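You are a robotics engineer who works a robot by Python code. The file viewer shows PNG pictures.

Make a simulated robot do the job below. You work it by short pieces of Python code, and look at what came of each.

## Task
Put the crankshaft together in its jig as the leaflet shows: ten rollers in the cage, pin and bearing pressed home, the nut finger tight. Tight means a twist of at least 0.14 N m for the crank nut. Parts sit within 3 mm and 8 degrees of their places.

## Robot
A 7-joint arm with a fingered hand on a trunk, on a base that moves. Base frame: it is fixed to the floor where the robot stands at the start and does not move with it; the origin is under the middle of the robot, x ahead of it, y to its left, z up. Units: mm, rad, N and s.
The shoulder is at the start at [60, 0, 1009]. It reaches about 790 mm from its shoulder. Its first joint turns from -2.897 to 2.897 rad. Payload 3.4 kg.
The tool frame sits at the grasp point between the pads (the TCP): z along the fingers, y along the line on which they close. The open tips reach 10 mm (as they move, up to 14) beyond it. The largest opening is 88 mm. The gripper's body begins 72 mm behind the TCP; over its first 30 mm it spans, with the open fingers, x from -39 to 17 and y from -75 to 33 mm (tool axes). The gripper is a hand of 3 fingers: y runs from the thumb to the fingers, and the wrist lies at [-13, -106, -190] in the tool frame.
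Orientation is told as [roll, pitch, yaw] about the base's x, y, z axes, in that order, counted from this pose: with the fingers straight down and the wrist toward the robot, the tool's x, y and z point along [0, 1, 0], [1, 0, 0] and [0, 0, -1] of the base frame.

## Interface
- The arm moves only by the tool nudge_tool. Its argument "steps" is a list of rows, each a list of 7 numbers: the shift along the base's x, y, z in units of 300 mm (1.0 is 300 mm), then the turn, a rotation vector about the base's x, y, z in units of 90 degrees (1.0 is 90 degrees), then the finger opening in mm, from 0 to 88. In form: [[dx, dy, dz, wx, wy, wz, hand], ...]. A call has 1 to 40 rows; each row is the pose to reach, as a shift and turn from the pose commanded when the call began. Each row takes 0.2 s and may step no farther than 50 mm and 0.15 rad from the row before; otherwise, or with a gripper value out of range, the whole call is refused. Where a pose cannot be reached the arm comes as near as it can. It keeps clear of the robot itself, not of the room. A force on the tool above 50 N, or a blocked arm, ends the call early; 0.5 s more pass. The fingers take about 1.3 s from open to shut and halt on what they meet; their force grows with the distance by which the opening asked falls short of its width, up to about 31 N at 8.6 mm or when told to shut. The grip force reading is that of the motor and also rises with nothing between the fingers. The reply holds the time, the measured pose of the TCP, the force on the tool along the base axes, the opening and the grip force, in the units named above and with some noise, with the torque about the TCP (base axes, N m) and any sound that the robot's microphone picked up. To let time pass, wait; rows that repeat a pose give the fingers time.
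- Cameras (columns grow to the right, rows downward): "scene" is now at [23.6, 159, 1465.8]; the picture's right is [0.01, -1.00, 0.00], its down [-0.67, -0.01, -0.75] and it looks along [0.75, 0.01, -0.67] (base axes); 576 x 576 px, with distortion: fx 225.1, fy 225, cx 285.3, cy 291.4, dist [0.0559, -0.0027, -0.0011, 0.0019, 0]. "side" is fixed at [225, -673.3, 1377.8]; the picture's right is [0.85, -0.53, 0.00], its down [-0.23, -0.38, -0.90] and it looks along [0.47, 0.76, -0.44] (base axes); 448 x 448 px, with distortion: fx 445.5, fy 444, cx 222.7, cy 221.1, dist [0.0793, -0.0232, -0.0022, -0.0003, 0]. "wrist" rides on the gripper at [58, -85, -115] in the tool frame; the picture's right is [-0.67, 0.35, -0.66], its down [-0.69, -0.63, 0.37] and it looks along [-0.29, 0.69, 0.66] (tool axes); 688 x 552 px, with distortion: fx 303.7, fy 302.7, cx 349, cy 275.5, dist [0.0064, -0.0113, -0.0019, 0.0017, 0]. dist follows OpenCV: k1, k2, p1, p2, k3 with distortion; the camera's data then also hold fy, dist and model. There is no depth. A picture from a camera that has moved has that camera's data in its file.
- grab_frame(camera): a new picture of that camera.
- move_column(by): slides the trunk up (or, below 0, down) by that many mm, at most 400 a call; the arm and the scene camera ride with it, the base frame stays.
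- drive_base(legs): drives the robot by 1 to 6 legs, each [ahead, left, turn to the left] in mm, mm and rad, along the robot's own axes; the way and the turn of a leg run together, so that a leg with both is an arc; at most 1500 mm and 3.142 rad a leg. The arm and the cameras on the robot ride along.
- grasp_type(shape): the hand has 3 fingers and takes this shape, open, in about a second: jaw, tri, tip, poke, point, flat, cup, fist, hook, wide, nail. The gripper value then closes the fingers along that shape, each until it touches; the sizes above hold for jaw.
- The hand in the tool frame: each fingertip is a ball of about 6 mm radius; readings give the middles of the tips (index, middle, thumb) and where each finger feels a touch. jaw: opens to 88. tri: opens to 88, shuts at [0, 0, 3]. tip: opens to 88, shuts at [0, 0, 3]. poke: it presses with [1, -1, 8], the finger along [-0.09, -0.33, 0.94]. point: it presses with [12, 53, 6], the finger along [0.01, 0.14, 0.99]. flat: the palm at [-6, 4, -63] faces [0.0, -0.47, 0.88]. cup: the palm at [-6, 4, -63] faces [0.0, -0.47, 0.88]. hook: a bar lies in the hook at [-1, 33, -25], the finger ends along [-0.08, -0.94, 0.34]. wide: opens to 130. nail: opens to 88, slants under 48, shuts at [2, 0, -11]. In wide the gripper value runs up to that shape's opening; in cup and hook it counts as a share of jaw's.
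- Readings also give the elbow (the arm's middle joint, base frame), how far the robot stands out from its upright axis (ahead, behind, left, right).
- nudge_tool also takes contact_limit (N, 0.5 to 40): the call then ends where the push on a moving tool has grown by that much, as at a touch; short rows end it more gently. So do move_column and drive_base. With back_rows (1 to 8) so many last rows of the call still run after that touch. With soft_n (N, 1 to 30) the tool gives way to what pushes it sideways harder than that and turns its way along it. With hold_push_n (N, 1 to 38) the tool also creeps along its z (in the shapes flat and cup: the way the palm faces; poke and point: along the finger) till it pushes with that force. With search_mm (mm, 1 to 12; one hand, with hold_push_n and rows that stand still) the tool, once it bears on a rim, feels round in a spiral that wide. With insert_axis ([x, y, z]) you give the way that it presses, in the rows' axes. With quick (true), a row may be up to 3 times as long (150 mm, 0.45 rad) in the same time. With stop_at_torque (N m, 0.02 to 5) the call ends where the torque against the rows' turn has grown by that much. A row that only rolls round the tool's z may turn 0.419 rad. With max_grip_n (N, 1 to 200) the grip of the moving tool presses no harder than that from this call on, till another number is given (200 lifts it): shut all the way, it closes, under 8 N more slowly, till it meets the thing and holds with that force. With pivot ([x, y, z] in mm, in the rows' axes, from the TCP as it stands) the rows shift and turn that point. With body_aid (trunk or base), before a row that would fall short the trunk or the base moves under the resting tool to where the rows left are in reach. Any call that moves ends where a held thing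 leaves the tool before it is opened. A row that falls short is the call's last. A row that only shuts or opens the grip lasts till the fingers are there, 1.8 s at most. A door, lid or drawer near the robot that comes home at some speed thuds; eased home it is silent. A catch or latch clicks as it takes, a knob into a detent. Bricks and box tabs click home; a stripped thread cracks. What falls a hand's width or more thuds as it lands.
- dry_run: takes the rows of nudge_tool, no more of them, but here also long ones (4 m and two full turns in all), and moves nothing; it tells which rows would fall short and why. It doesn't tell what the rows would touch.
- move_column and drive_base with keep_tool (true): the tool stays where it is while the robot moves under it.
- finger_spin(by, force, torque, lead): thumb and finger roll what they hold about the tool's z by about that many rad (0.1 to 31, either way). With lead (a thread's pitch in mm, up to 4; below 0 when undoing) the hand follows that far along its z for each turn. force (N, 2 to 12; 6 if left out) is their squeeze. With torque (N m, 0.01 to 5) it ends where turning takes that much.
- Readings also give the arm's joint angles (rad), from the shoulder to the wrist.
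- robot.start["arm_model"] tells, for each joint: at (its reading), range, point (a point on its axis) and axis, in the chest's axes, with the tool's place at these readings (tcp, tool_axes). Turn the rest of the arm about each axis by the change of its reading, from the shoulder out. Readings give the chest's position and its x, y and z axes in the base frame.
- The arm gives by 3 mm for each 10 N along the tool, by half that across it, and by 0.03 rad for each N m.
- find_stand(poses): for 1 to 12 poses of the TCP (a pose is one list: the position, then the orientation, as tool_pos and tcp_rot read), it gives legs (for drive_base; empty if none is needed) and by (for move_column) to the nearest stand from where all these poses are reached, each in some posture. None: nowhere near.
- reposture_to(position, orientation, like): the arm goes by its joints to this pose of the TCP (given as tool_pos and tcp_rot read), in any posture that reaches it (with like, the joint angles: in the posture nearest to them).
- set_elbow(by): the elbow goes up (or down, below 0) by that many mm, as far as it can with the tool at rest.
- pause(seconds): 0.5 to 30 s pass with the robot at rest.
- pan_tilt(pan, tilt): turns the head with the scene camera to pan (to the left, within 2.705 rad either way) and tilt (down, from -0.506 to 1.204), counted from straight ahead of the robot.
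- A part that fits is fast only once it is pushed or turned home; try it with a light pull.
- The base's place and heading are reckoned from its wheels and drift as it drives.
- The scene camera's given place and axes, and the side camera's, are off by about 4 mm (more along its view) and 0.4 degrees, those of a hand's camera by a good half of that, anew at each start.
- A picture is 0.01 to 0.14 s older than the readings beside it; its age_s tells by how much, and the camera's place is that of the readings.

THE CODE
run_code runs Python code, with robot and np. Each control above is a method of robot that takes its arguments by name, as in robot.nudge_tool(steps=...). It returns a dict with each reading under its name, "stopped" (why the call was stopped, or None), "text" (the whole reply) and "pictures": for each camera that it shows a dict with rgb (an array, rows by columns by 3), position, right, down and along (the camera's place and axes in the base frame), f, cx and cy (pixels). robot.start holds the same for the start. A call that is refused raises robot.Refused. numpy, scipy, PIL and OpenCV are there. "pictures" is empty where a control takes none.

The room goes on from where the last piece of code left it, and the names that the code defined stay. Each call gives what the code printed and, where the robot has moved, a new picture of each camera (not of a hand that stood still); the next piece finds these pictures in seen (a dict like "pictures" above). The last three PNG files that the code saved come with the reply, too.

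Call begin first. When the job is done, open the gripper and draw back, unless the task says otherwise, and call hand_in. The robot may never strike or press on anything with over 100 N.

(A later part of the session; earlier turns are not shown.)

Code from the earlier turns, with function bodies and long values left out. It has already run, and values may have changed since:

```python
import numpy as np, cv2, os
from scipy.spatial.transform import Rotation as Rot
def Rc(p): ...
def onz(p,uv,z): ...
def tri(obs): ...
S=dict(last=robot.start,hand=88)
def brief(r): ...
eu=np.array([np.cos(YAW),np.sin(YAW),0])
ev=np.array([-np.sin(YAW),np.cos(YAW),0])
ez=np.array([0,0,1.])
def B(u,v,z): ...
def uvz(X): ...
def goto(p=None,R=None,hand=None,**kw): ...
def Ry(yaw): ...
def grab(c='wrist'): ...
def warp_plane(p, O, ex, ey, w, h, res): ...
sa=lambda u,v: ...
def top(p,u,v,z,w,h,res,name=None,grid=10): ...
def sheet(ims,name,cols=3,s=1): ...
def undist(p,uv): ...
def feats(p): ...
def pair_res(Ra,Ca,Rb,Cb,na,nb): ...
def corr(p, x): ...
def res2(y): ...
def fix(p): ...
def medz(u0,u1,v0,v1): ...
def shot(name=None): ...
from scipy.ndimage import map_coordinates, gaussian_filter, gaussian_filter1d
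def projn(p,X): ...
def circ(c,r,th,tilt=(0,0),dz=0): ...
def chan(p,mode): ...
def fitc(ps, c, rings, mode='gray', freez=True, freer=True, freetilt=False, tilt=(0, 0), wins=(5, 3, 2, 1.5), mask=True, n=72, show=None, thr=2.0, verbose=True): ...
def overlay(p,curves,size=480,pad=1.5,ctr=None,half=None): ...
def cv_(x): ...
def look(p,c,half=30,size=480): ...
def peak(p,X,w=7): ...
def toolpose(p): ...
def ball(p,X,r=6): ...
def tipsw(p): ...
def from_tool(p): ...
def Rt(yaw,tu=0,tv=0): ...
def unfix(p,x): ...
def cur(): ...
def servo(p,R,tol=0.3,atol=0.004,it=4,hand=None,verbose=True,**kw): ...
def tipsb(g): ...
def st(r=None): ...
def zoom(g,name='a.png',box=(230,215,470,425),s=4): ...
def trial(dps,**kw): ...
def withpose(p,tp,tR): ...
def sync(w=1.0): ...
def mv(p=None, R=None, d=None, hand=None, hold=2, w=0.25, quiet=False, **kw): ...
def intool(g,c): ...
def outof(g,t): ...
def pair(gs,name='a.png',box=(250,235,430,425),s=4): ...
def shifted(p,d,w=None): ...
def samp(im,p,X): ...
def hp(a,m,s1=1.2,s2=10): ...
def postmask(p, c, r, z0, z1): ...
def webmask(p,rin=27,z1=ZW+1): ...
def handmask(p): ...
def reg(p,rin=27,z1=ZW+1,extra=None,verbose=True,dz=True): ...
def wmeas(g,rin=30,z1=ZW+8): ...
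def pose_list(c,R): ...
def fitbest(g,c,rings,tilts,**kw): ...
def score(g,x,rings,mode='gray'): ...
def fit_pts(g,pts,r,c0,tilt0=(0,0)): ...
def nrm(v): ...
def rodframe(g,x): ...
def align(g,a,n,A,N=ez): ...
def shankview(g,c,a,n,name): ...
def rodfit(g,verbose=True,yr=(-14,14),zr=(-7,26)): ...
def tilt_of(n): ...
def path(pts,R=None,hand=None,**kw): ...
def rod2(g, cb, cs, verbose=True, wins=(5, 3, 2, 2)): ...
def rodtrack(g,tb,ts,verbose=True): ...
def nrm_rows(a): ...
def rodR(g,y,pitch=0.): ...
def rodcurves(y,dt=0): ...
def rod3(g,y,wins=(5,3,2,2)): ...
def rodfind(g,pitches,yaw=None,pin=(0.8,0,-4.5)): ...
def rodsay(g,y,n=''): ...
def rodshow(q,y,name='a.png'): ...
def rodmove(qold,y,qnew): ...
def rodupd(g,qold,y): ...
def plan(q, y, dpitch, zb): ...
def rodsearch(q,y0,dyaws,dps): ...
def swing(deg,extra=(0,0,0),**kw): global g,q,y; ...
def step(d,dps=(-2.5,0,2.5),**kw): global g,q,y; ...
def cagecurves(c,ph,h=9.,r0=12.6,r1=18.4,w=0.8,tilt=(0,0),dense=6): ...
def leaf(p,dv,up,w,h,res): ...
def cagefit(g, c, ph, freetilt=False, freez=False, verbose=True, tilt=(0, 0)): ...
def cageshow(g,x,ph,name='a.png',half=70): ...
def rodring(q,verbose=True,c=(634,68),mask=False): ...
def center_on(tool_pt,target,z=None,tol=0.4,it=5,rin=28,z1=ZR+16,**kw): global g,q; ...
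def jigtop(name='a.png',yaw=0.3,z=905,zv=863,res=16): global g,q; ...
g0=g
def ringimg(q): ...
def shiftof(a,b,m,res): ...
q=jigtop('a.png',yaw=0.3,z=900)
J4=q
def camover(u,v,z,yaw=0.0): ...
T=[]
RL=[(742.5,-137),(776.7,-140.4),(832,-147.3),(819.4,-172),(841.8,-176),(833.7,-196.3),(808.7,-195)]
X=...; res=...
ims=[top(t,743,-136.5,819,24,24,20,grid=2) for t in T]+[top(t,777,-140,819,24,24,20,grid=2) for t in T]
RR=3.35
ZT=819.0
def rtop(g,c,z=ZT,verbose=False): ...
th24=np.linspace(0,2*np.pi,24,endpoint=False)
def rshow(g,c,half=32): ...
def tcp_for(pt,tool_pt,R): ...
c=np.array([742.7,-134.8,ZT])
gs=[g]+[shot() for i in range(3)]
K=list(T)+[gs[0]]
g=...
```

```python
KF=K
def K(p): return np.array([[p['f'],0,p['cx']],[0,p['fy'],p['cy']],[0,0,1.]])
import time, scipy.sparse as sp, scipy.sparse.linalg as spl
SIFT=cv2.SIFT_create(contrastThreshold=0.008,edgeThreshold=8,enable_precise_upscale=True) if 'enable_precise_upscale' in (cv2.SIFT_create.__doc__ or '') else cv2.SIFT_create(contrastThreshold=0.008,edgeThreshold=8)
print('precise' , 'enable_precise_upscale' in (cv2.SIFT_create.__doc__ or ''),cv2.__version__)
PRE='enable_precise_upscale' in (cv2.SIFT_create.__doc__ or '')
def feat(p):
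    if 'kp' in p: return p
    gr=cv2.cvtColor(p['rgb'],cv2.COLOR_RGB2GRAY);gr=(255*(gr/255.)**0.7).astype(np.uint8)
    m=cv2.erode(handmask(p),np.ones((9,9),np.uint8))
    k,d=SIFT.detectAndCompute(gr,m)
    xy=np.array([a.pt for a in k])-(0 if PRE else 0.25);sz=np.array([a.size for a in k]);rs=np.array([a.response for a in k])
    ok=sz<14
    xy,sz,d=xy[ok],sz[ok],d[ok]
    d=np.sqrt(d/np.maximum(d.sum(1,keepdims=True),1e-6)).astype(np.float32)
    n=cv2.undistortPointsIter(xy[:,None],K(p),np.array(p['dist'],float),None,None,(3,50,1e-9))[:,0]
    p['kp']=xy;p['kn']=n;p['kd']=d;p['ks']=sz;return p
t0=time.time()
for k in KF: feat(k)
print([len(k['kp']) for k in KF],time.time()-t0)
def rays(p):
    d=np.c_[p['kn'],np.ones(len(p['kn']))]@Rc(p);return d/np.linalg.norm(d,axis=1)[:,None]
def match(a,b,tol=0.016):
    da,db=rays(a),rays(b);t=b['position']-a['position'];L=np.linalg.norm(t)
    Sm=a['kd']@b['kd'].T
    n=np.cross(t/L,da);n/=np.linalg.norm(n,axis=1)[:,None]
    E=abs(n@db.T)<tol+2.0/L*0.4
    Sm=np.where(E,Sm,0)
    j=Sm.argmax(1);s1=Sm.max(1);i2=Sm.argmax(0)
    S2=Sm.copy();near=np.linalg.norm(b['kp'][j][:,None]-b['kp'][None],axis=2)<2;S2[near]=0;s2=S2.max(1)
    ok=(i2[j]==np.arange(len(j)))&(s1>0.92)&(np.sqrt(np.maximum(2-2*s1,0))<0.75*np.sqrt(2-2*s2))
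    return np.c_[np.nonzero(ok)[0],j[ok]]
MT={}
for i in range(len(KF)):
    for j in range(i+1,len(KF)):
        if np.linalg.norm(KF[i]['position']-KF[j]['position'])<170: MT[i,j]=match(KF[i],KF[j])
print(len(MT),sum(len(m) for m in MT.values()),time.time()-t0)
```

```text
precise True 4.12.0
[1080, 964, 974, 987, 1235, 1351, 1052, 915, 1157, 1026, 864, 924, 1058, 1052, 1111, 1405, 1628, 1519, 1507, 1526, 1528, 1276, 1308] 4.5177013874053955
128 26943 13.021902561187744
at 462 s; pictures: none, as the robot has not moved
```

```python
def tri_n(Cs,Ds):
    M=np.eye(3)[None]-Ds[:,:,None]*Ds[:,None,:];A=M.sum(0)
    return np.linalg.solve(A+1e-9*np.eye(3),np.einsum('nij,nj->i',M,Cs))
def skew(v):
    Z=np.zeros(len(v));return np.stack([np.stack([Z,-v[:,2],v[:,1]],1),np.stack([v[:,2],Z,-v[:,0]],1),np.stack([-v[:,1],v[:,0],Z],1)],1)
def build(KF,MT,iters=14,sp_=0.8,sr=0.003):
    C0=np.array([k['position'] for k in KF]);R0=np.array([Rc(k) for k in KF]);RY=[rays(k) for k in KF]
    par={}
    def find(x):
        while par.setdefault(x,x)!=x: par[x]=par[par[x]];x=par[x]
        return x
    for (i,j),m in MT.items():
        for a,b in m: par[find((i,a))]=find((j,b))
    tr={}
    for x in list(par): tr.setdefault(find(x),[]).append(x)
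    X=[];ci=[];pi=[];fi=[]
    for t in tr.values():
        cs=[a for a,b in t];t=[x for x in t if cs.count(x[0])==1]
        if len(t)<3: continue
        for rep in range(3):
            Cs=C0[[a for a,b in t]];Ds=np.array([RY[a][b] for a,b in t]);x=tri_n(Cs,Ds)
            v=x-Cs;L=np.linalg.norm(v,axis=1);e=np.linalg.norm(v/L[:,None]-Ds,axis=1)
            if e.max()<0.025 or len(t)<=3: break
            t.pop(int(e.argmax()))
        else: continue
        if e.max()>0.025 or L.min()<60 or L.max()>900 or (Ds@Ds.T).min()>np.cos(0.06): continue
        for a,b in t: ci.append(a);fi.append(b);pi.append(len(X))
        X.append(x)
    X=np.array(X);ci=np.array(ci);pi=np.array(pi);fi=np.array(fi);ob=np.array([KF[a]['kn'][b] for a,b in zip(ci,fi)])
    sg=np.array([0.15+0.03*KF[a]['ks'][b] for a,b in zip(ci,fi)])
    C=C0.copy();R=R0.copy();nc=len(KF);n=len(ci)
    for it in range(iters):
        v=X[pi]-C[ci];Y=np.einsum('nij,nj->ni',R[ci],v);r=(Y[:,:2]/Y[:,2:]-ob)*303/sg[:,None]
        e=np.linalg.norm(r,axis=1);cs=max(1.2,16*0.6**it);w=np.sqrt(1/(1+(e/cs)**2))
        P=np.zeros((n,2,3));P[:,0,0]=P[:,1,1]=1/Y[:,2];P[:,:,2]=-Y[:,:2]/Y[:,2:]**2;P*=(303/sg*w)[:,None,None]
        JX=P@R[ci];JC=np.concatenate([-JX,JX@skew(v)],2);rw=r*w[:,None]
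        U=np.zeros((nc,6,6));np.add.at(U,ci,JC.transpose(0,2,1)@JC);gc=np.zeros((nc,6));np.add.at(gc,ci,np.einsum('nij,ni->nj',JC,rw))
        pw=np.r_[[1/sp_**2]*3,[1/sr**2]*3];dp=np.c_[C-C0,Rot.from_matrix(R.transpose(0,2,1)@R0).as_rotvec()]
        U+=np.diag(pw)[None];gc+=dp*pw
        Vv=np.zeros((len(X),3,3));np.add.at(Vv,pi,JX.transpose(0,2,1)@JX);Vv+=1e-4*np.eye(3);gx=np.zeros((len(X),3));np.add.at(gx,pi,np.einsum('nij,ni->nj',JX,rw));Vi=np.linalg.inv(Vv)
        Wb=JC.transpose(0,2,1)@JX
        rows=(ci[:,None,None]*6+np.arange(6)[None,:,None])+np.zeros((1,1,3),int);cols=(pi[:,None,None]*3+np.arange(3)[None,None,:])+np.zeros((1,6,1),int)
        W=sp.csr_matrix((Wb.ravel(),(rows.ravel(),cols.ravel())),shape=(6*nc,3*len(X)));WV=sp.csr_matrix(((Wb@Vi[pi]).ravel(),(rows.ravel(),cols.ravel())),shape=W.shape)
        from scipy.linalg import block_diag
        dc=-np.linalg.solve(block_diag(*U)-(WV@W.T).toarray(),gc.ravel()-WV@gx.ravel())
        dx=-np.einsum('nij,nj->ni',Vi,gx+(W.T@dc).reshape(-1,3));dc=dc.reshape(-1,6)
        C+=dc[:,:3];R=R@Rot.from_rotvec(dc[:,3:]).as_matrix().transpose(0,2,1);X+=dx
    good=e<2.5;cnt=np.bincount(pi[good],minlength=len(X));good&=cnt[pi]>=3
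    print('pts',(cnt>=3).sum(),'obs',good.sum(),'of',n,'med px %.2f'%np.median(e*sg))
    M=dict(X=X[pi[good]],cov=Vi[pi[good]],pid=pi[good],d=np.array([KF[a]['kd'][b] for a,b in zip(ci[good],fi[good])]),cam=C[ci[good]],ci=ci[good])
    out=[]
    for k,c,r_ in zip(KF,C,R):
        q=dict(k);q['position']=c;q['right'],q['down'],q['along']=r_;out.append(q)
    return M,out
t0=time.time();MAP,KQ=build(KF,MT);print(time.time()-t0)
for i,(k,q_) in enumerate(zip(KF,KQ)): print(i,uvz(toolpose(q_)[0]),'d cam',uvz(toolpose(q_)[0]-toolpose(k)[0]),'d tool',uvz(toolpose(q_)[0]-k['tool'][0]),'rot',1000*uvz(Rot.from_matrix(Rc(q_).T@Rc(k)).as_rotvec()),(MAP['ci']==i).sum())
```

```text
pts 1932 obs 9263 of 11148 med px 0.15
1.149223804473877
0 [ 819.99 -183.42  889.95] d cam [ 1.32 -0.57 -0.91] d tool [-0.38 -0.52 -1.05] rot [-0.6  -1.09 -0.48] 389
1 [ 798.46 -165.03  851.16] d cam [ 0.82  0.14 -0.36] d tool [-1.42 -0.23 -0.14] rot [-0.7  -1.61 -0.94] 363
2 [ 800.46 -166.37  850.06] d cam [ 1.09  0.03 -1.05] d tool [-0.15 -0.28 -0.74] rot [ 2.27 -1.88  1.17] 201
3 [ 742.56 -135.76  817.22] d cam [-0.54  0.59  0.55] d tool [-0.86  0.89 -0.48] rot [-2.86  0.69 -0.48] 367
4 [ 742.27 -136.5   842.19] d cam [-0.63  0.47 -0.68] d tool [-0.44  1.02 -0.41] rot [-0.4  -0.5   0.68] 493
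5 [ 745.88 -139.48  885.63] d cam [ 0.11  1.32 -1.01] d tool [-0.14  1.96 -0.17] rot [-1.14  0.89  0.4 ] 585
6 [ 800.65 -199.59  890.2 ] d cam [-0.39 -0.16  0.75] d tool [-0.26  1.64 -0.5 ] rot [-0.94 -0.18 -0.35] 427
7 [ 800.1  -278.87  887.49] d cam [-0.5   0.51 -0.45] d tool [ 0.09  1.03 -1.31] rot [-1.91  1.66 -1.32] 251
8 [ 741.32 -259.12  893.92] d cam [-1.08 -1.19  0.2 ] d tool [-1.07  0.88 -0.18] rot [-1.31 -0.24 -0.99] 377
9 [ 689.87 -209.49  859.29] d cam [-0.33 -0.06  0.02] d tool [ 0.37  0.42 -0.71] rot [ 0.31  0.61 -0.1 ] 388
10 [ 639.71 -285.01  850.42] d cam [0.61 0.61 0.74] d tool [ 0.05  0.51 -0.38] rot [-0.54  0.3  -0.47] 270
11 [ 600.01 -294.77  839.62] d cam [ 0.27 -0.67 -0.43] d tool [-0.64  0.83  0.02] rot [-0.39 -1.06  0.44] 236
12 [ 558.85 -284.89  844.44] d cam [-0.84  1.35  0.93] d tool [-1.09  1.65 -0.56] rot [ 0.48 -1.09  0.51] 242
13 [ 599.45 -218.75  861.02] d cam [ 0.2  -0.75  0.15] d tool [-0.61  1.55 -0.18] rot [ 0.43 -0.87 -0.58] 307
14 [ 680.57 -148.56  861.45] d cam [-0.29 -0.5  -0.15] d tool [ 0.41  1.07 -0.05] rot [ 1.13 -1.02  1.38] 461
15 [699.8  -89.86 899.13] d cam [ 0.38 -0.17  0.96] d tool [ 0.45  1.16 -0.57] rot [ 0.72 -0.68  0.06] 539
16 [658.48 -19.77 909.3 ] d cam [-0.29 -0.49  0.78] d tool [-0.82  0.8   0.1 ] rot [ 0.12 -0.75 -1.06] 482
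17 [640.46  40.3  904.01] d cam [-0.27 -0.3   0.92] d tool [-0.77  0.64 -0.89] rot [ 0.16 -1.4   0.45] 542
18 [633.5   68.22 885.71] d cam [ 0.6  -1.   -0.56] d tool [-0.11 -0.15  0.31] rot [0.4  0.19 0.02] 496
19 [649.15  71.21 900.27] d cam [0.25 1.   0.78] d tool [ 0.49 -0.18  0.97] rot [-0.36 -0.18  1.03] 486
20 [699.6   60.57 916.32] d cam [-0.37 -0.34 -0.66] d tool [-0.12 -0.83  0.52] rot [ 0.78  0.42 -0.58] 431
21 [770.82 -19.14 909.41] d cam [ 0.72 -0.32  0.17] d tool [ 0.65  0.12 -0.59] rot [0.07 1.29 1.56] 376
22 [721.1  -99.63 898.78] d cam [-0.01 -0.05  0.42] d tool [-1.19  0.11  0.88] rot [-1.3  -0.72  0.78] 554
at 462 s; pictures: none, as the robot has not moved
```

```python
from scipy.spatial import cKDTree
def loc(p,verbose=False,rad=9):
    feat(p);M=MAP;C0=p['position'].copy();R0=Rc(p)
    v=M['X']-C0;Y=v@R0.T;L=np.linalg.norm(v,axis=1);v0=M['X']-M['cam'];L0=np.linalg.norm(v0,axis=1)
    ok=(Y[:,2]>50)&(np.abs(Y[:,0]/np.maximum(Y[:,2],1))<1.2)&(np.abs(Y[:,1]/np.maximum(Y[:,2],1))<0.95)&((v*v0).sum(1)/L/L0>np.cos(0.6))
    idx=np.nonzero(ok)[0];n=Y[idx,:2]/Y[idx,2:]
    Sm=M['d'][idx]@p['kd'].T;D=np.linalg.norm(n[:,None].astype(np.float32)-p['kn'][None].astype(np.float32),axis=2)*303
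    Sm[D>rad]=0;j=Sm.argmax(1);s=Sm.max(1);best={}
    for a in np.argsort(-s):
        if s[a]<0.93: break
        if j[a] not in best: best[j[a]]=idx[a]
    fj=np.array(list(best));mi=np.array(list(best.values()));X=M['X'][mi];ob=p['kn'][fj];sg=0.15+0.03*p['ks'][fj];cov=M['cov'][mi]
    C=C0.copy();R=R0.copy()
    for it in range(12):
        v=X-C;Y=v@R.T;r=(Y[:,:2]/Y[:,2:]-ob)*303
        P=np.zeros((len(X),2,3));P[:,0,0]=P[:,1,1]=1/Y[:,2];P[:,:,2]=-Y[:,:2]/Y[:,2:]**2;JX=303*P@R
        Cv=JX@cov@JX.transpose(0,2,1)+sg[:,None,None]**2*np.eye(2);Wm=np.linalg.inv(np.linalg.cholesky(Cv))
        rw=np.einsum('nij,nj->ni',Wm,r);e=np.linalg.norm(rw,axis=1);w=np.sqrt(1/(1+(e/max(1.2,16*0.6**it))**2))
        J=(Wm@np.concatenate([-JX,JX@skew(v)],2)*w[:,None,None]).reshape(-1,6);rw=(rw*w[:,None]).ravel()
        pw=np.r_[[1/1.2**2]*3,[1/0.004**2]*3];dp=np.r_[C-C0,Rot.from_matrix(R.T@R0).as_rotvec()]
        H=J.T@J+np.diag(pw);dc=-np.linalg.solve(H,J.T@rw+dp*pw);C+=dc[:3];R=R@Rot.from_rotvec(dc[3:]).as_matrix().T
    q=dict(p);q['position']=C;q['right'],q['down'],q['along']=R;q['nin']=int((e<2.5).sum())
    Jt=np.c_[np.eye(3),-skew((toolpose(q)[0]-C)[None])[0]];q['sig']=np.sqrt(np.trace(Jt@np.linalg.inv(H)@Jt.T))
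    if verbose or q['nin']<30: print('loc in %d/%d sig %.2f'%(q['nin'],len(e),q['sig']),'d',uvz(toolpose(q)[0]-toolpose(p)[0]))
    return q
for t in gs[1:]+[J4,g0]:
    q_=loc(t,True);print(uvz(toolpose(q_)[0]))
J5=loc(J4);rodring(J5);rodring(KQ[20]);rodring(KQ[16]);rodring(KQ[17])
x=fitc([J5,KQ[20],KQ[16],KQ[17],KQ[18],KQ[19]],(634.2,68,866.5),[(20.65,-1,0,'near'),(25.2,1,0,'near')],show='b.png',wins=(3,2,1.5))
RL=[(742.5,-135),(776.7,-138),(832,-145),(819.4,-169.5),(841.8,-173),(833.7,-194),(808.7,-192.6),(634,-277),(595.7,-296),(558,-283)]
RP=[]
for c in RL:
    obs=[(t,peak(t,B(c[0],c[1],819.5),w=6)) for t in KQ if np.hypot(*(uvz(t['position'])[:2]-c))<125];obs=[o for o in obs if o[1] is not None]
    while True:
        X,res=tri(obs)
        if max(res)<0.5 or len(obs)<=3: break
        obs.pop(int(np.argmax(res)))
    print(c,uvz(X),res);RP.append(uvz(X))
```

```text
loc in 362/382 sig 0.05 d [-0.54  0.57  0.55]
[ 742.56 -135.78  817.22]
loc in 374/392 sig 0.05 d [-0.53  0.59  0.53]
[ 742.57 -135.76  817.21]
loc in 355/378 sig 0.05 d [-0.54  0.58  0.56]
[ 742.55 -135.77  817.23]
loc in 180/202 sig 0.12 d [ 0.62  1.86 -1.24]
[722.9   41.4  898.25]
loc in 370/395 sig 0.07 d [0.33 0.26 1.6 ]
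[629.64  67.26 864.08]
c [634.84  68.89 866.3 ] tilt [0. 0.] dia [50.4 41.3] n 65 med 0.13
c [634.9   68.61 866.3 ] tilt [0. 0.] dia [50.4 41.3] n 72 med 0.12
c [635.18  69.15 866.3 ] tilt [0. 0.] dia [50.4 41.3] n 72 med 0.13
c [635.32  68.69 866.3 ] tilt [0. 0.] dia [50.4 41.3] n 69 med 0.23
c [634.79  68.91 867.45] tilt [0. 0.] dia [41.02 50.23] n 380 med 0.24
(742.5, -135) [ 742.98 -135.08  818.31] [0.07, 0.06, 0.09, 0.08]
(776.7, -138) [ 777.1  -138.54  819.37] [0.12, 0.14, 0.02]
(832, -145) [ 832.91 -144.9   818.3 ] [0.07, 0.07]
(819.4, -169.5) [ 820.13 -169.69  818.81] [0.07, 0.16, 0.13, 0.06]
(841.8, -173) [ 731.36 -123.87 1009.58] [0.0]
(833.7, -194) [ 834.61 -194.33  818.74] [0.03, 0.03]
(808.7, -192.6) [ 809.81 -192.85  818.98] [0.04, 0.08, 0.05]
(634, -277) [ 506.87 -198.5  1050.61] [0.0]
(595.7, -296) [ 452.   -191.44 1057.1 ] [0.0]
(558, -283) [ 557.52 -285.49  819.23] [0.16, 0.49, 0.34]
at 462 s; pictures: b.png
```

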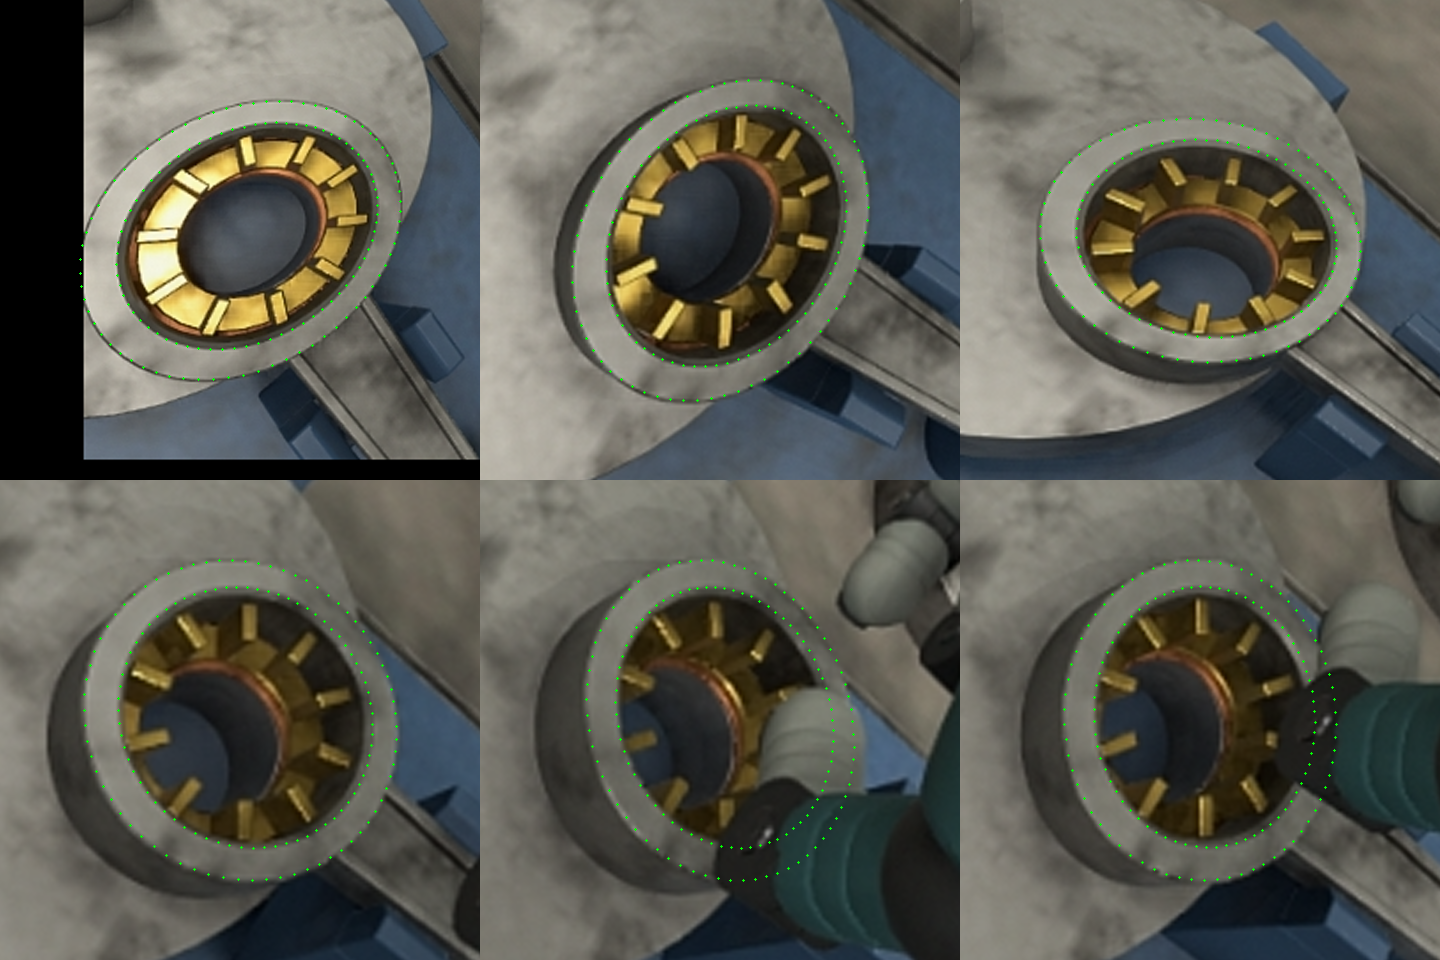

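```python
def gam(im,g_=0.6): return (255*(im/255.)**g_).astype(np.uint8)
ims=[gam(top(KQ[i],743,-135,819.5,18,18,20,grid=2)) for i in (0,1,2,6,7,3,9,8)]+[gam(top(KQ[i],777,-138.5,819.5,18,18,20,grid=2)) for i in (0,1,2,6,7,4,9,8)]
sheet(ims,'a.png',4)
for i in (0,1,2,6,7,3,9,8,4): print(i,uvz(KQ[i]['position']))
```

```text
0 [ 733.54 -124.85 1005.84]
1 [ 711.92 -106.36  966.93]
2 [ 696.13 -166.26  966.03]
6 [ 714.86 -140.4  1006.26]
7 [ 714.36 -219.81 1003.66]
3 [655.54 -77.64 932.91]
9 [ 603.89 -150.02  975.07]
8 [ 655.33 -199.82 1009.77]
4 [655.2  -78.33 957.82]
at 462 s; pictures: a.png
```

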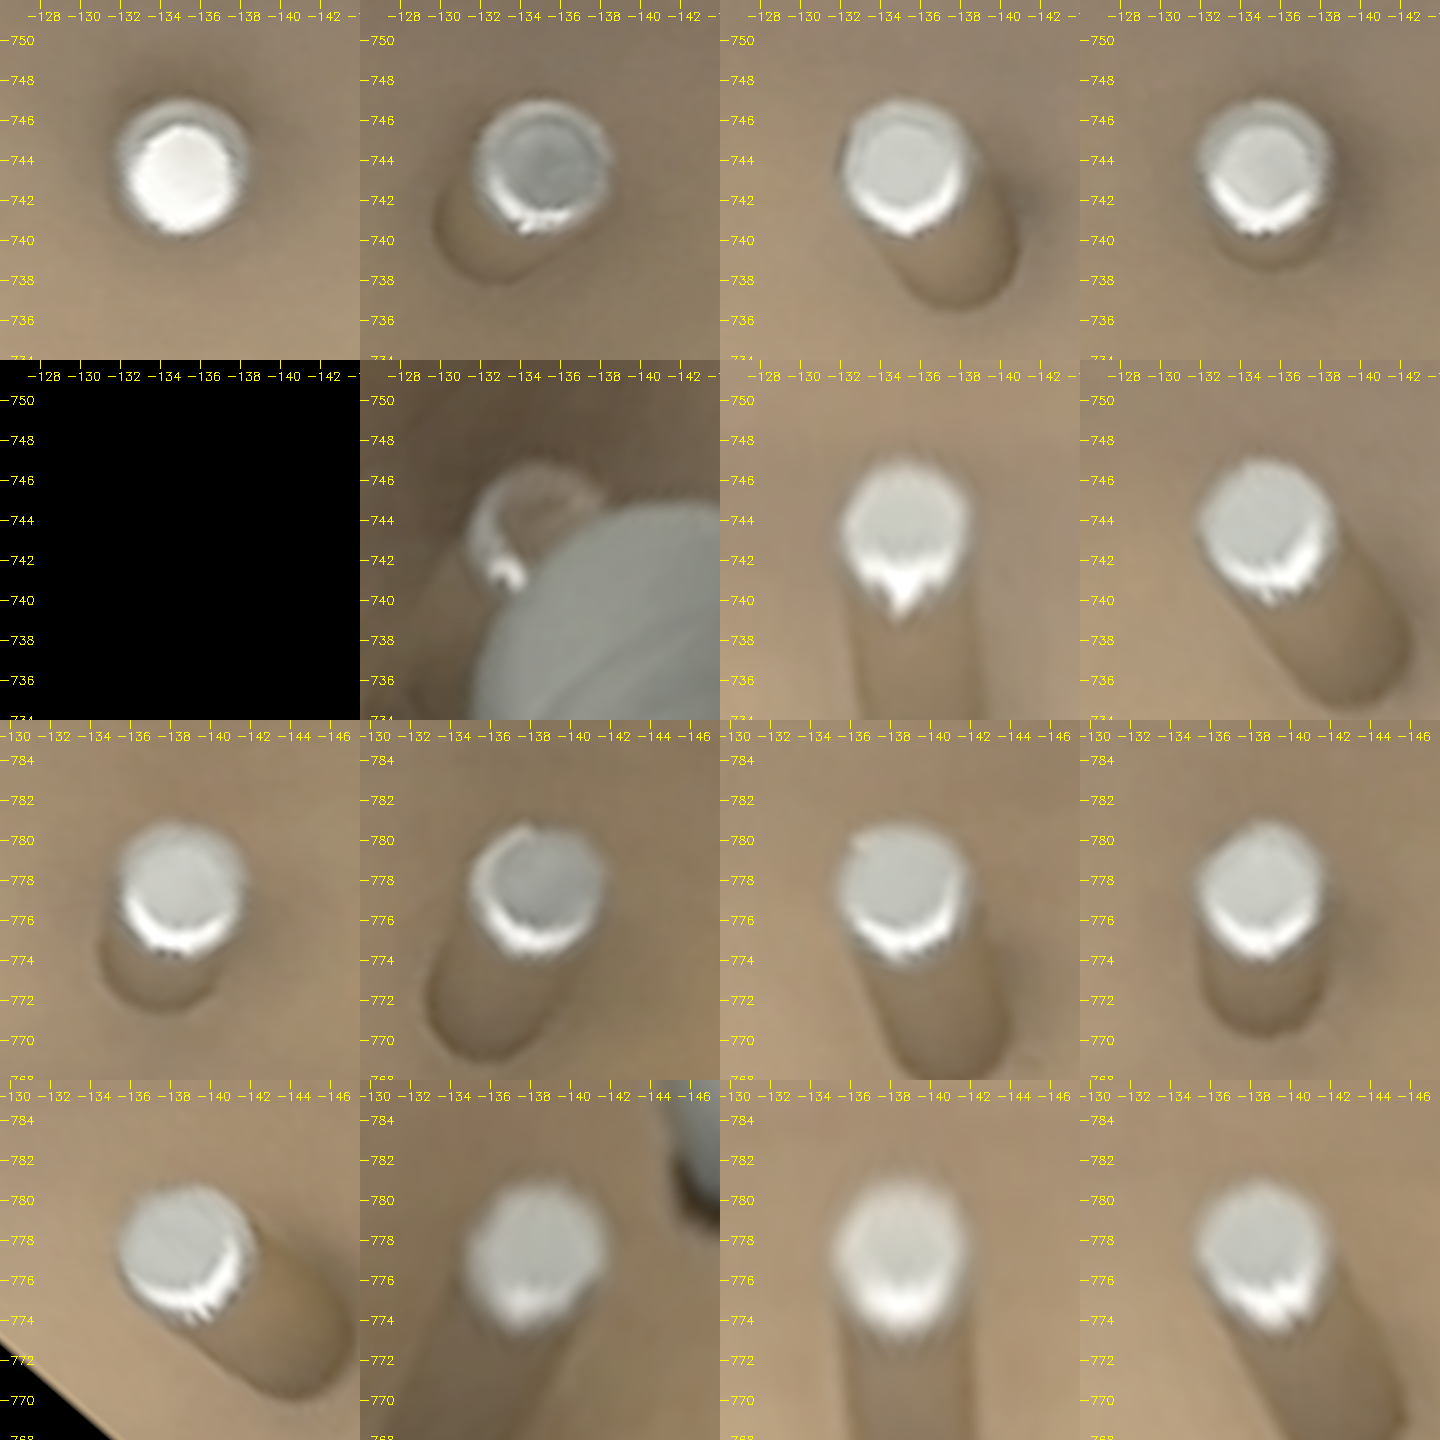

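```python
ZT=819.7
def mvl(*a,**k):
    global g,q
    k.setdefault('quiet',True);g=mv(*a,**k);q=loc(g);return q
def servo(tool_pt,target,tol=0.35,tolz=0.6,it=6,gain=1.0,verbose=True,**kw):
    global g,q
    for i in range(it+1):
        c=outof(q,tool_pt);e=np.array(target,float)-c
        if verbose: print('  err',e,'sig %.2f'%q['sig'])
        if (np.hypot(*e[:2])<tol and abs(e[2])<tolz) or i==it: break
        mvl(d=e*gain,**kw)
        if S['last']['stopped']: print('STOP');break
    return e
c=np.array([743.8,-135.15,ZT])
mvl(tcp_for(c+[0,0,25],(2,0,-11),Ry(0)),Ry(0))
ims=[]
for h_ in (10,6.5,3,14):
    mvl(hand=h_,max_grip_n=4);st();ims.append(overlay(q,[tipsw(q)[::2]],size=400,half=36,ctr=np.array([345.,325.])))
sheet(ims,'a.png',2)
```

```text
t 464.5 gap 10.0 grip 0.0 tips [[2.2, 11.2, -9.4], [-7.3, -3.6, -40.1], [2.1, -12.0, -12.3]] touch None F [-0.28, -0.03, -0.04] T [0.02, -0.02, 0.01] stop None
t 465.7 gap 6.2 grip 0.0 tips [[2.7, 9.8, -10.0], [-7.3, -3.6, -40.1], [2.2, -10.0, -11.7]] touch None F [-0.02, 0.04, -0.15] T [0.0, -0.02, -0.01] stop None
t 466.9 gap 3.7 grip 0.2 tips [[3.3, 7.8, -11.2], [-7.1, -2.6, -41.3], [1.7, -8.8, -12.4]] touch None F [-0.21, 0.06, 0.27] T [-0.01, -0.02, -0.04] stop None
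t 467.9 gap 14.7 grip 0.0 tips [[1.7, 14.3, -10.3], [-6.9, -3.0, -40.2], [2.1, -14.0, -12.2]] touch None F [-0.1, -0.1, 0.09] T [0.02, 0.01, 0.01] stop None
at 468 s; pictures: scene, wrist, side, a.png
```

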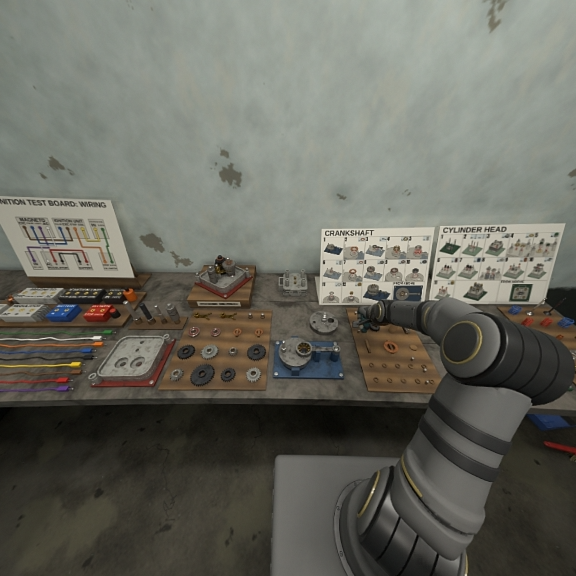

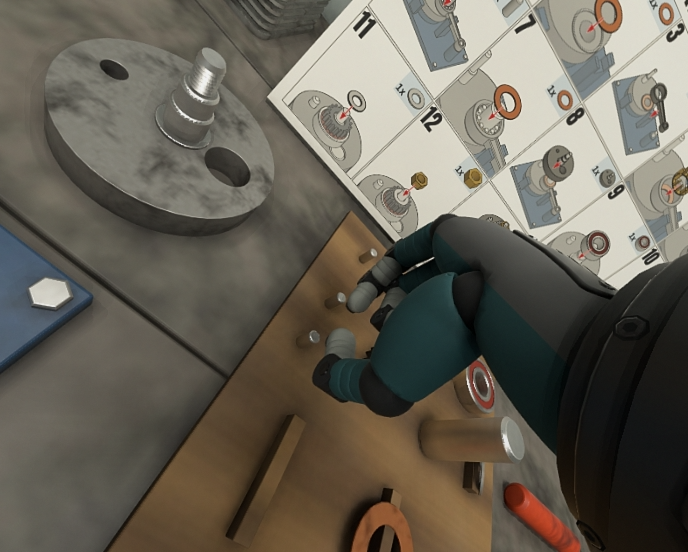

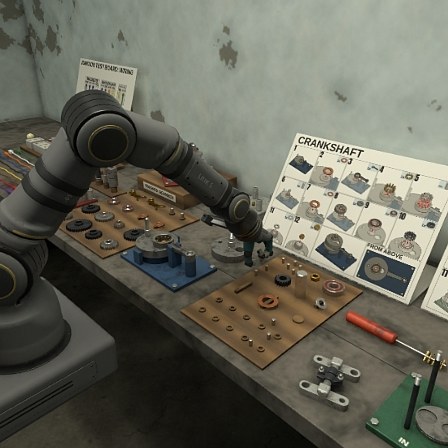

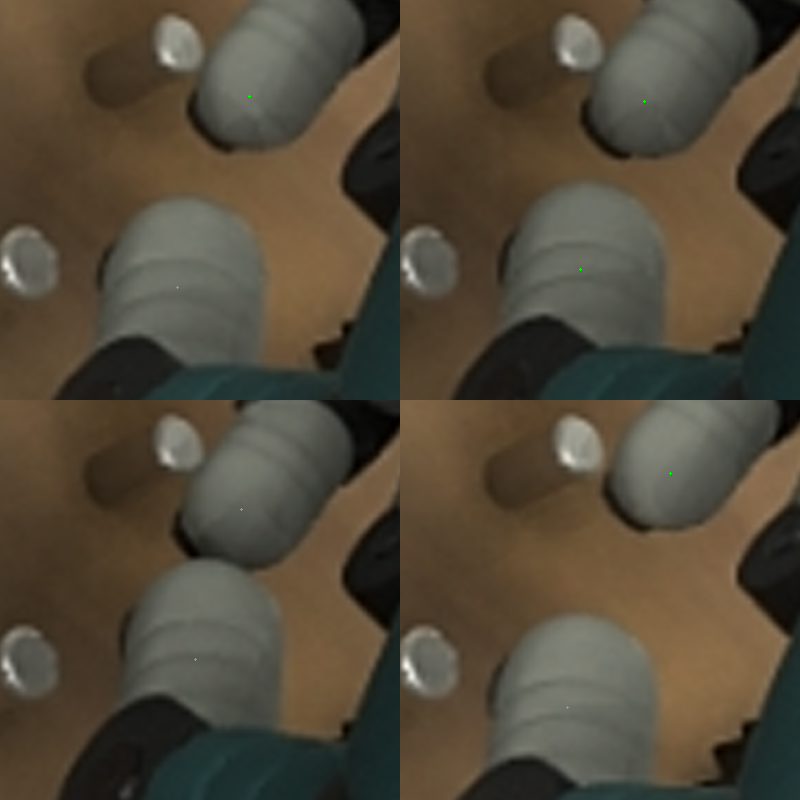

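```python
GPn=np.array([2.3,0,-11.0]);RN=Rt(0,0,-0.06)
mvl(tcp_for(c+[0,0,10],GPn,RN),RN)
servo(GPn,c+[0,0,10],tol=1.0,tolz=2,it=2)
e=np.array(c+[0,0,-3])-outof(q,GPn);mvl(d=e,step=6)
servo(GPn,c+[0,0,-3])
A0=q
mvl(hand=0,max_grip_n=3,hold=3);st();A1=q
print(tipsb(q),outof(q,GPn))
def rs2(q,cs,half=32,size=480):
    cur=[]
    for c_ in cs: cur+=[circ(c_,RR,th24,dz=-0.9),circ(c_,RR,th24,dz=-13.0)]
    im=overlay(q,cur,size=size,half=half,ctr=np.array([345.,328.]));return gam(im,0.7)
sheet([rs2(A0,[c]),rs2(A1,[c])],'a.png',2)
```

```text
err [-0.07 -0.12  0.16] sig 0.06
  err [1.18 0.52 1.65] sig 0.06
  err [ 0.28 -0.62 -0.28] sig 0.06
  err [-0.67  0.19  0.03] sig 0.05
  err [0.59 0.02 0.23] sig 0.06
  err [-0.41 -0.2  -0.54] sig 0.05
  err [0.87 0.23 0.08] sig 0.05
  err [-0.03  0.09  0.36] sig 0.05
t 475.6 gap 4.1 grip 3.2 tips [[3.1, 7.0, -9.9], [-6.9, -3.2, -44.5], [2.0, -8.7, -11.5]] touch [[4.8, 2.8, -11.0], None, [2.5, -4.0, -10.9]] F [-0.02, -0.05, -0.05] T [0.01, -0.02, -0.07] stop None
[[ 750.86 -134.4   815.65]
 [ 738.66 -144.6   849.53]
 [ 735.1  -135.57  816.3 ]] [ 743.81 -135.23  816.32]
at 476 s; pictures: scene, wrist, side, a.png
```

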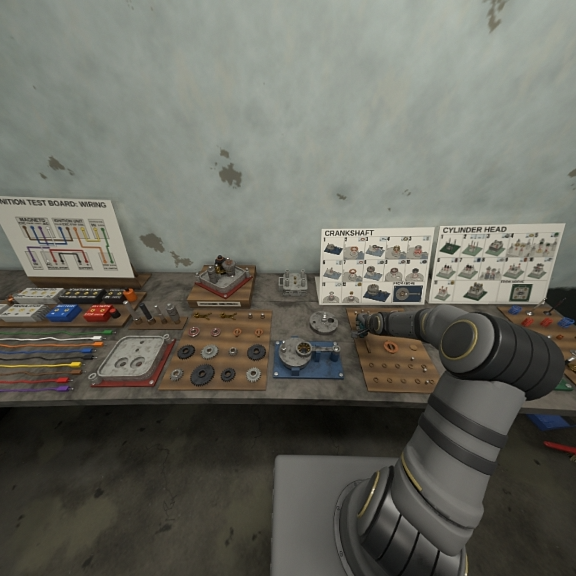

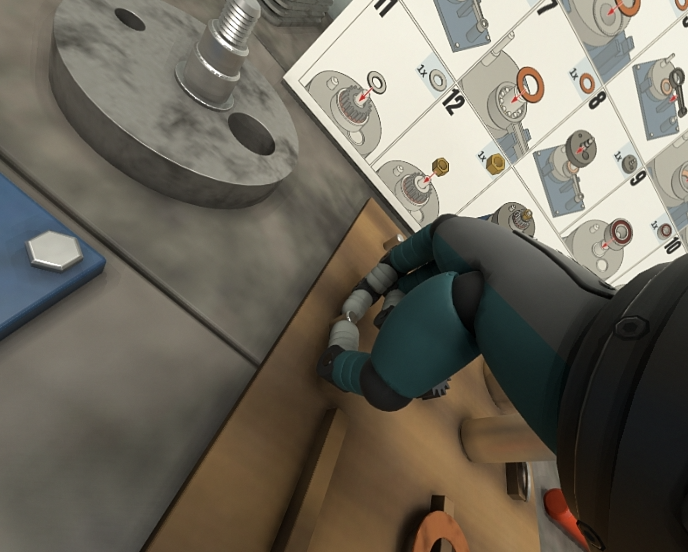

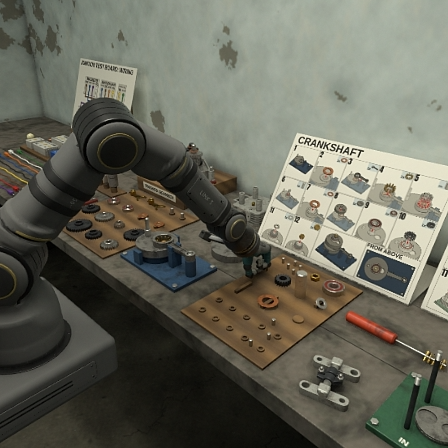

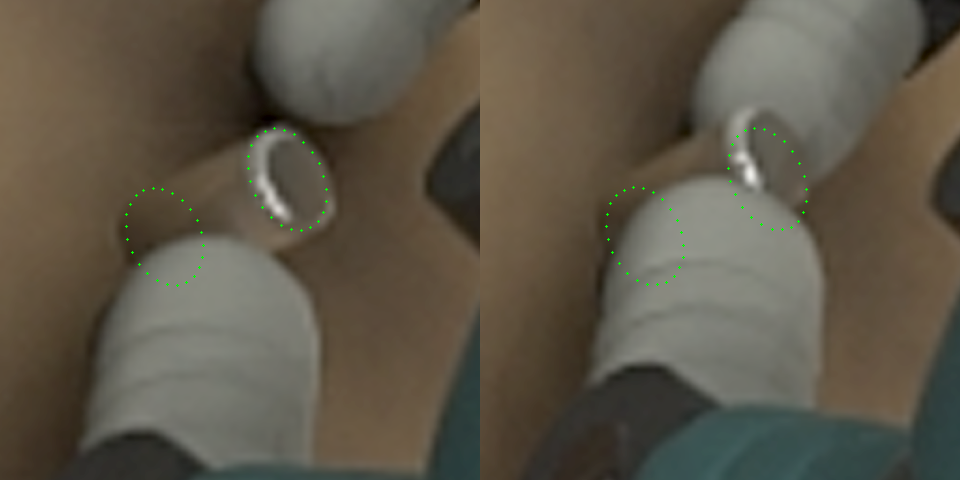

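```python
mvl(d=(0,0,16),step=6);st();A2=q
mvl(d=(0,0,60));
mvl((690,-10,900));st();A3=q
def rcur(q,tp,tilt=(0,0)):
    # roller top centre tp in tool frame, tilt = dx/dz, dy/dz
    t0,tR=toolpose(q);ax=np.array([tilt[0],tilt[1],1.]);ax/=np.linalg.norm(ax);e1=np.cross([0,1,0],ax);e1/=np.linalg.norm(e1);e2=np.cross(ax,e1)
    return [t0+(np.array(tp)+ax*s+r_*(np.cos(th24)[:,None]*e1+np.sin(th24)[:,None]*e2))@tR.T for s,r_ in ((0.9,RR),(13.1,RR))]
def rview(q,cur=(),half=22,size=600): return gam(overlay(q,list(cur) or [np.zeros((1,3))],size=size,half=half,ctr=np.array([342.,322.])),0.7)
tp0=intool(A0,c);print(tp0)
sheet([rview(A0,rcur(A0,tp0,(0,0.06))),rview(A1),rview(A2),rview(A3)],'a.png',2)
```

```text
t 476.7 gap 4.1 grip 3.3 tips [[3.1, 7.0, -9.9], [-6.9, -3.2, -44.5], [2.0, -8.7, -11.5]] touch [[3.9, 3.8, -10.8], None, [3.4, -3.6, -10.5]] F [-0.14, -0.19, 0.17] T [0.01, 0.02, -0.02] stop None
t 479.5 gap 3.9 grip 2.9 tips [[3.1, 7.0, -9.9], [-6.9, -3.2, -44.5], [2.0, -8.7, -11.5]] touch [[3.6, 2.7, -10.7], None, [3.2, -4.0, -10.8]] F [-0.11, -0.19, 0.01] T [-0.01, 0.04, 0.05] stop None
[  2.4    0.17 -14.36]
at 480 s; pictures: scene, wrist, side, a.png
```

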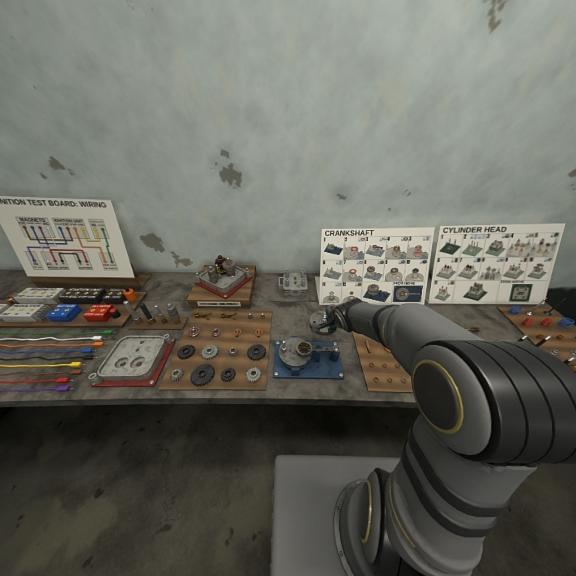

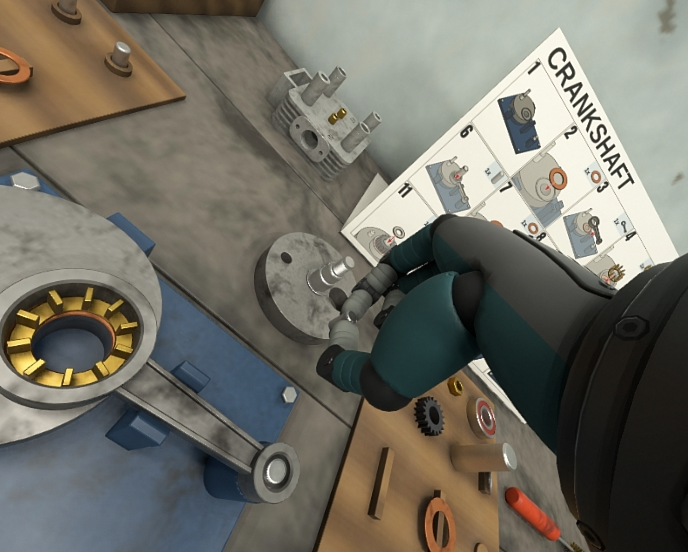

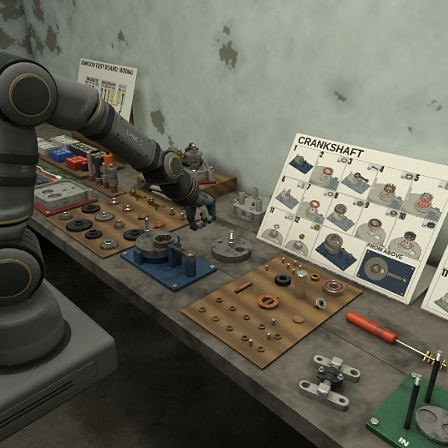

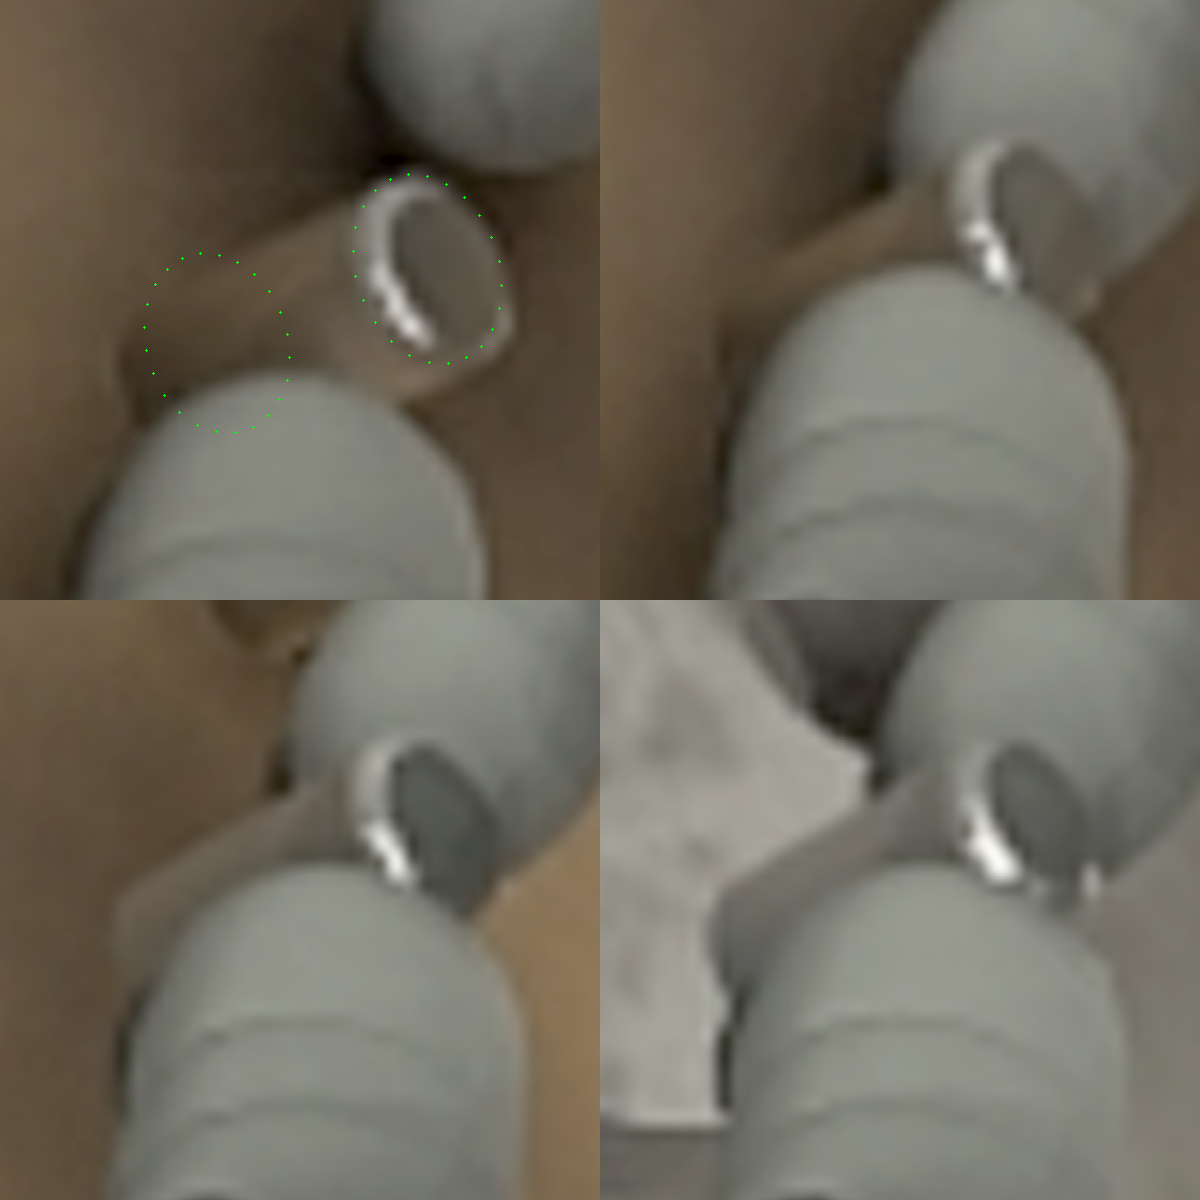

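```python
def finpts(c,ph,z,r0=13.4,r1=18.6,w=0.0):
    a=ph+np.arange(10)*np.pi/5;r_=np.linspace(r0,r1,8)
    d=np.cos(a)[:,None]*eu+np.sin(a)[:,None]*ev;n=np.cross(ez,d)
    return B(c[0],c[1],z)+r_[None,:,None]*d[:,None]+w*n[:,None]
def fitcage(views,x0,freez=True):
    ims=[gaussian_filter(np.log(v_['rgb'][...,0].astype(float)+10),0.5) for v_ in views];hm=[handmask(v_) for v_ in views]
    def sc(x):
        s=0
        for v_,im,m in zip(views,ims,hm):
            def I(P): 
                a=projn(v_,P.reshape(-1,3));return map_coordinates(im,[a[:,1],a[:,0]],order=1)*(map_coordinates(m,[a[:,1],a[:,0]],order=0)>0)
            z=x[3] if freez else x0[3]
            s+=np.mean(I(finpts(x[:2],x[2]/15,z,w=0.45))+I(finpts(x[:2],x[2]/15,z,w=-0.45))-I(finpts(x[:2],x[2]/15,z,w=1.35))-I(finpts(x[:2],x[2]/15,z,w=-1.35)))
        return -s
    from scipy.optimize import minimize
    x0=np.array(x0,float);y=x0.copy();y[2]*=15
    so=minimize(sc,y,method='Nelder-Mead',options=dict(initial_simplex=y+np.r_[np.zeros((1,4)),0.5*np.eye(4)],xatol=0.01,fatol=1e-5));x=so.x.copy();x[2]/=15
    if not freez: x[3]=x0[3]
    return x
vs=[J5,KQ[20],KQ[16],KQ[17],A3]
CG=fitcage(vs,(635.2,68.7,-0.02,864.5));print(CG,np.degrees(CG[2]))
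sheet([overlay(v_,[finpts(CG[:2],CG[2],CG[3],w=s_).reshape(-1,3) for s_ in (-0.9,0.9)]) for v_ in vs],'b.png',3)
tR0=toolpose(A0)[1];vz=tR0.T@np.array([0,0,-1.]);t0_=vz[:2]/vz[2];print(t0_)
sheet([rview(A0,rcur(A0,tp0,t0_)),rview(A3,rcur(A3,(3.5,0,-14.4),t0_)),rview(A3,rcur(A3,(3.7,0.3,-14.4),t0_)),rview(A3,rcur(A3,(4.0,-0.3,-14.8),t0_))],'a.png',2)
```

```text
[635.19  68.71  -0.02 863.68] -1.1585094160299483
[-0.   -0.06]
at 480 s; pictures: b.png, a.png
```

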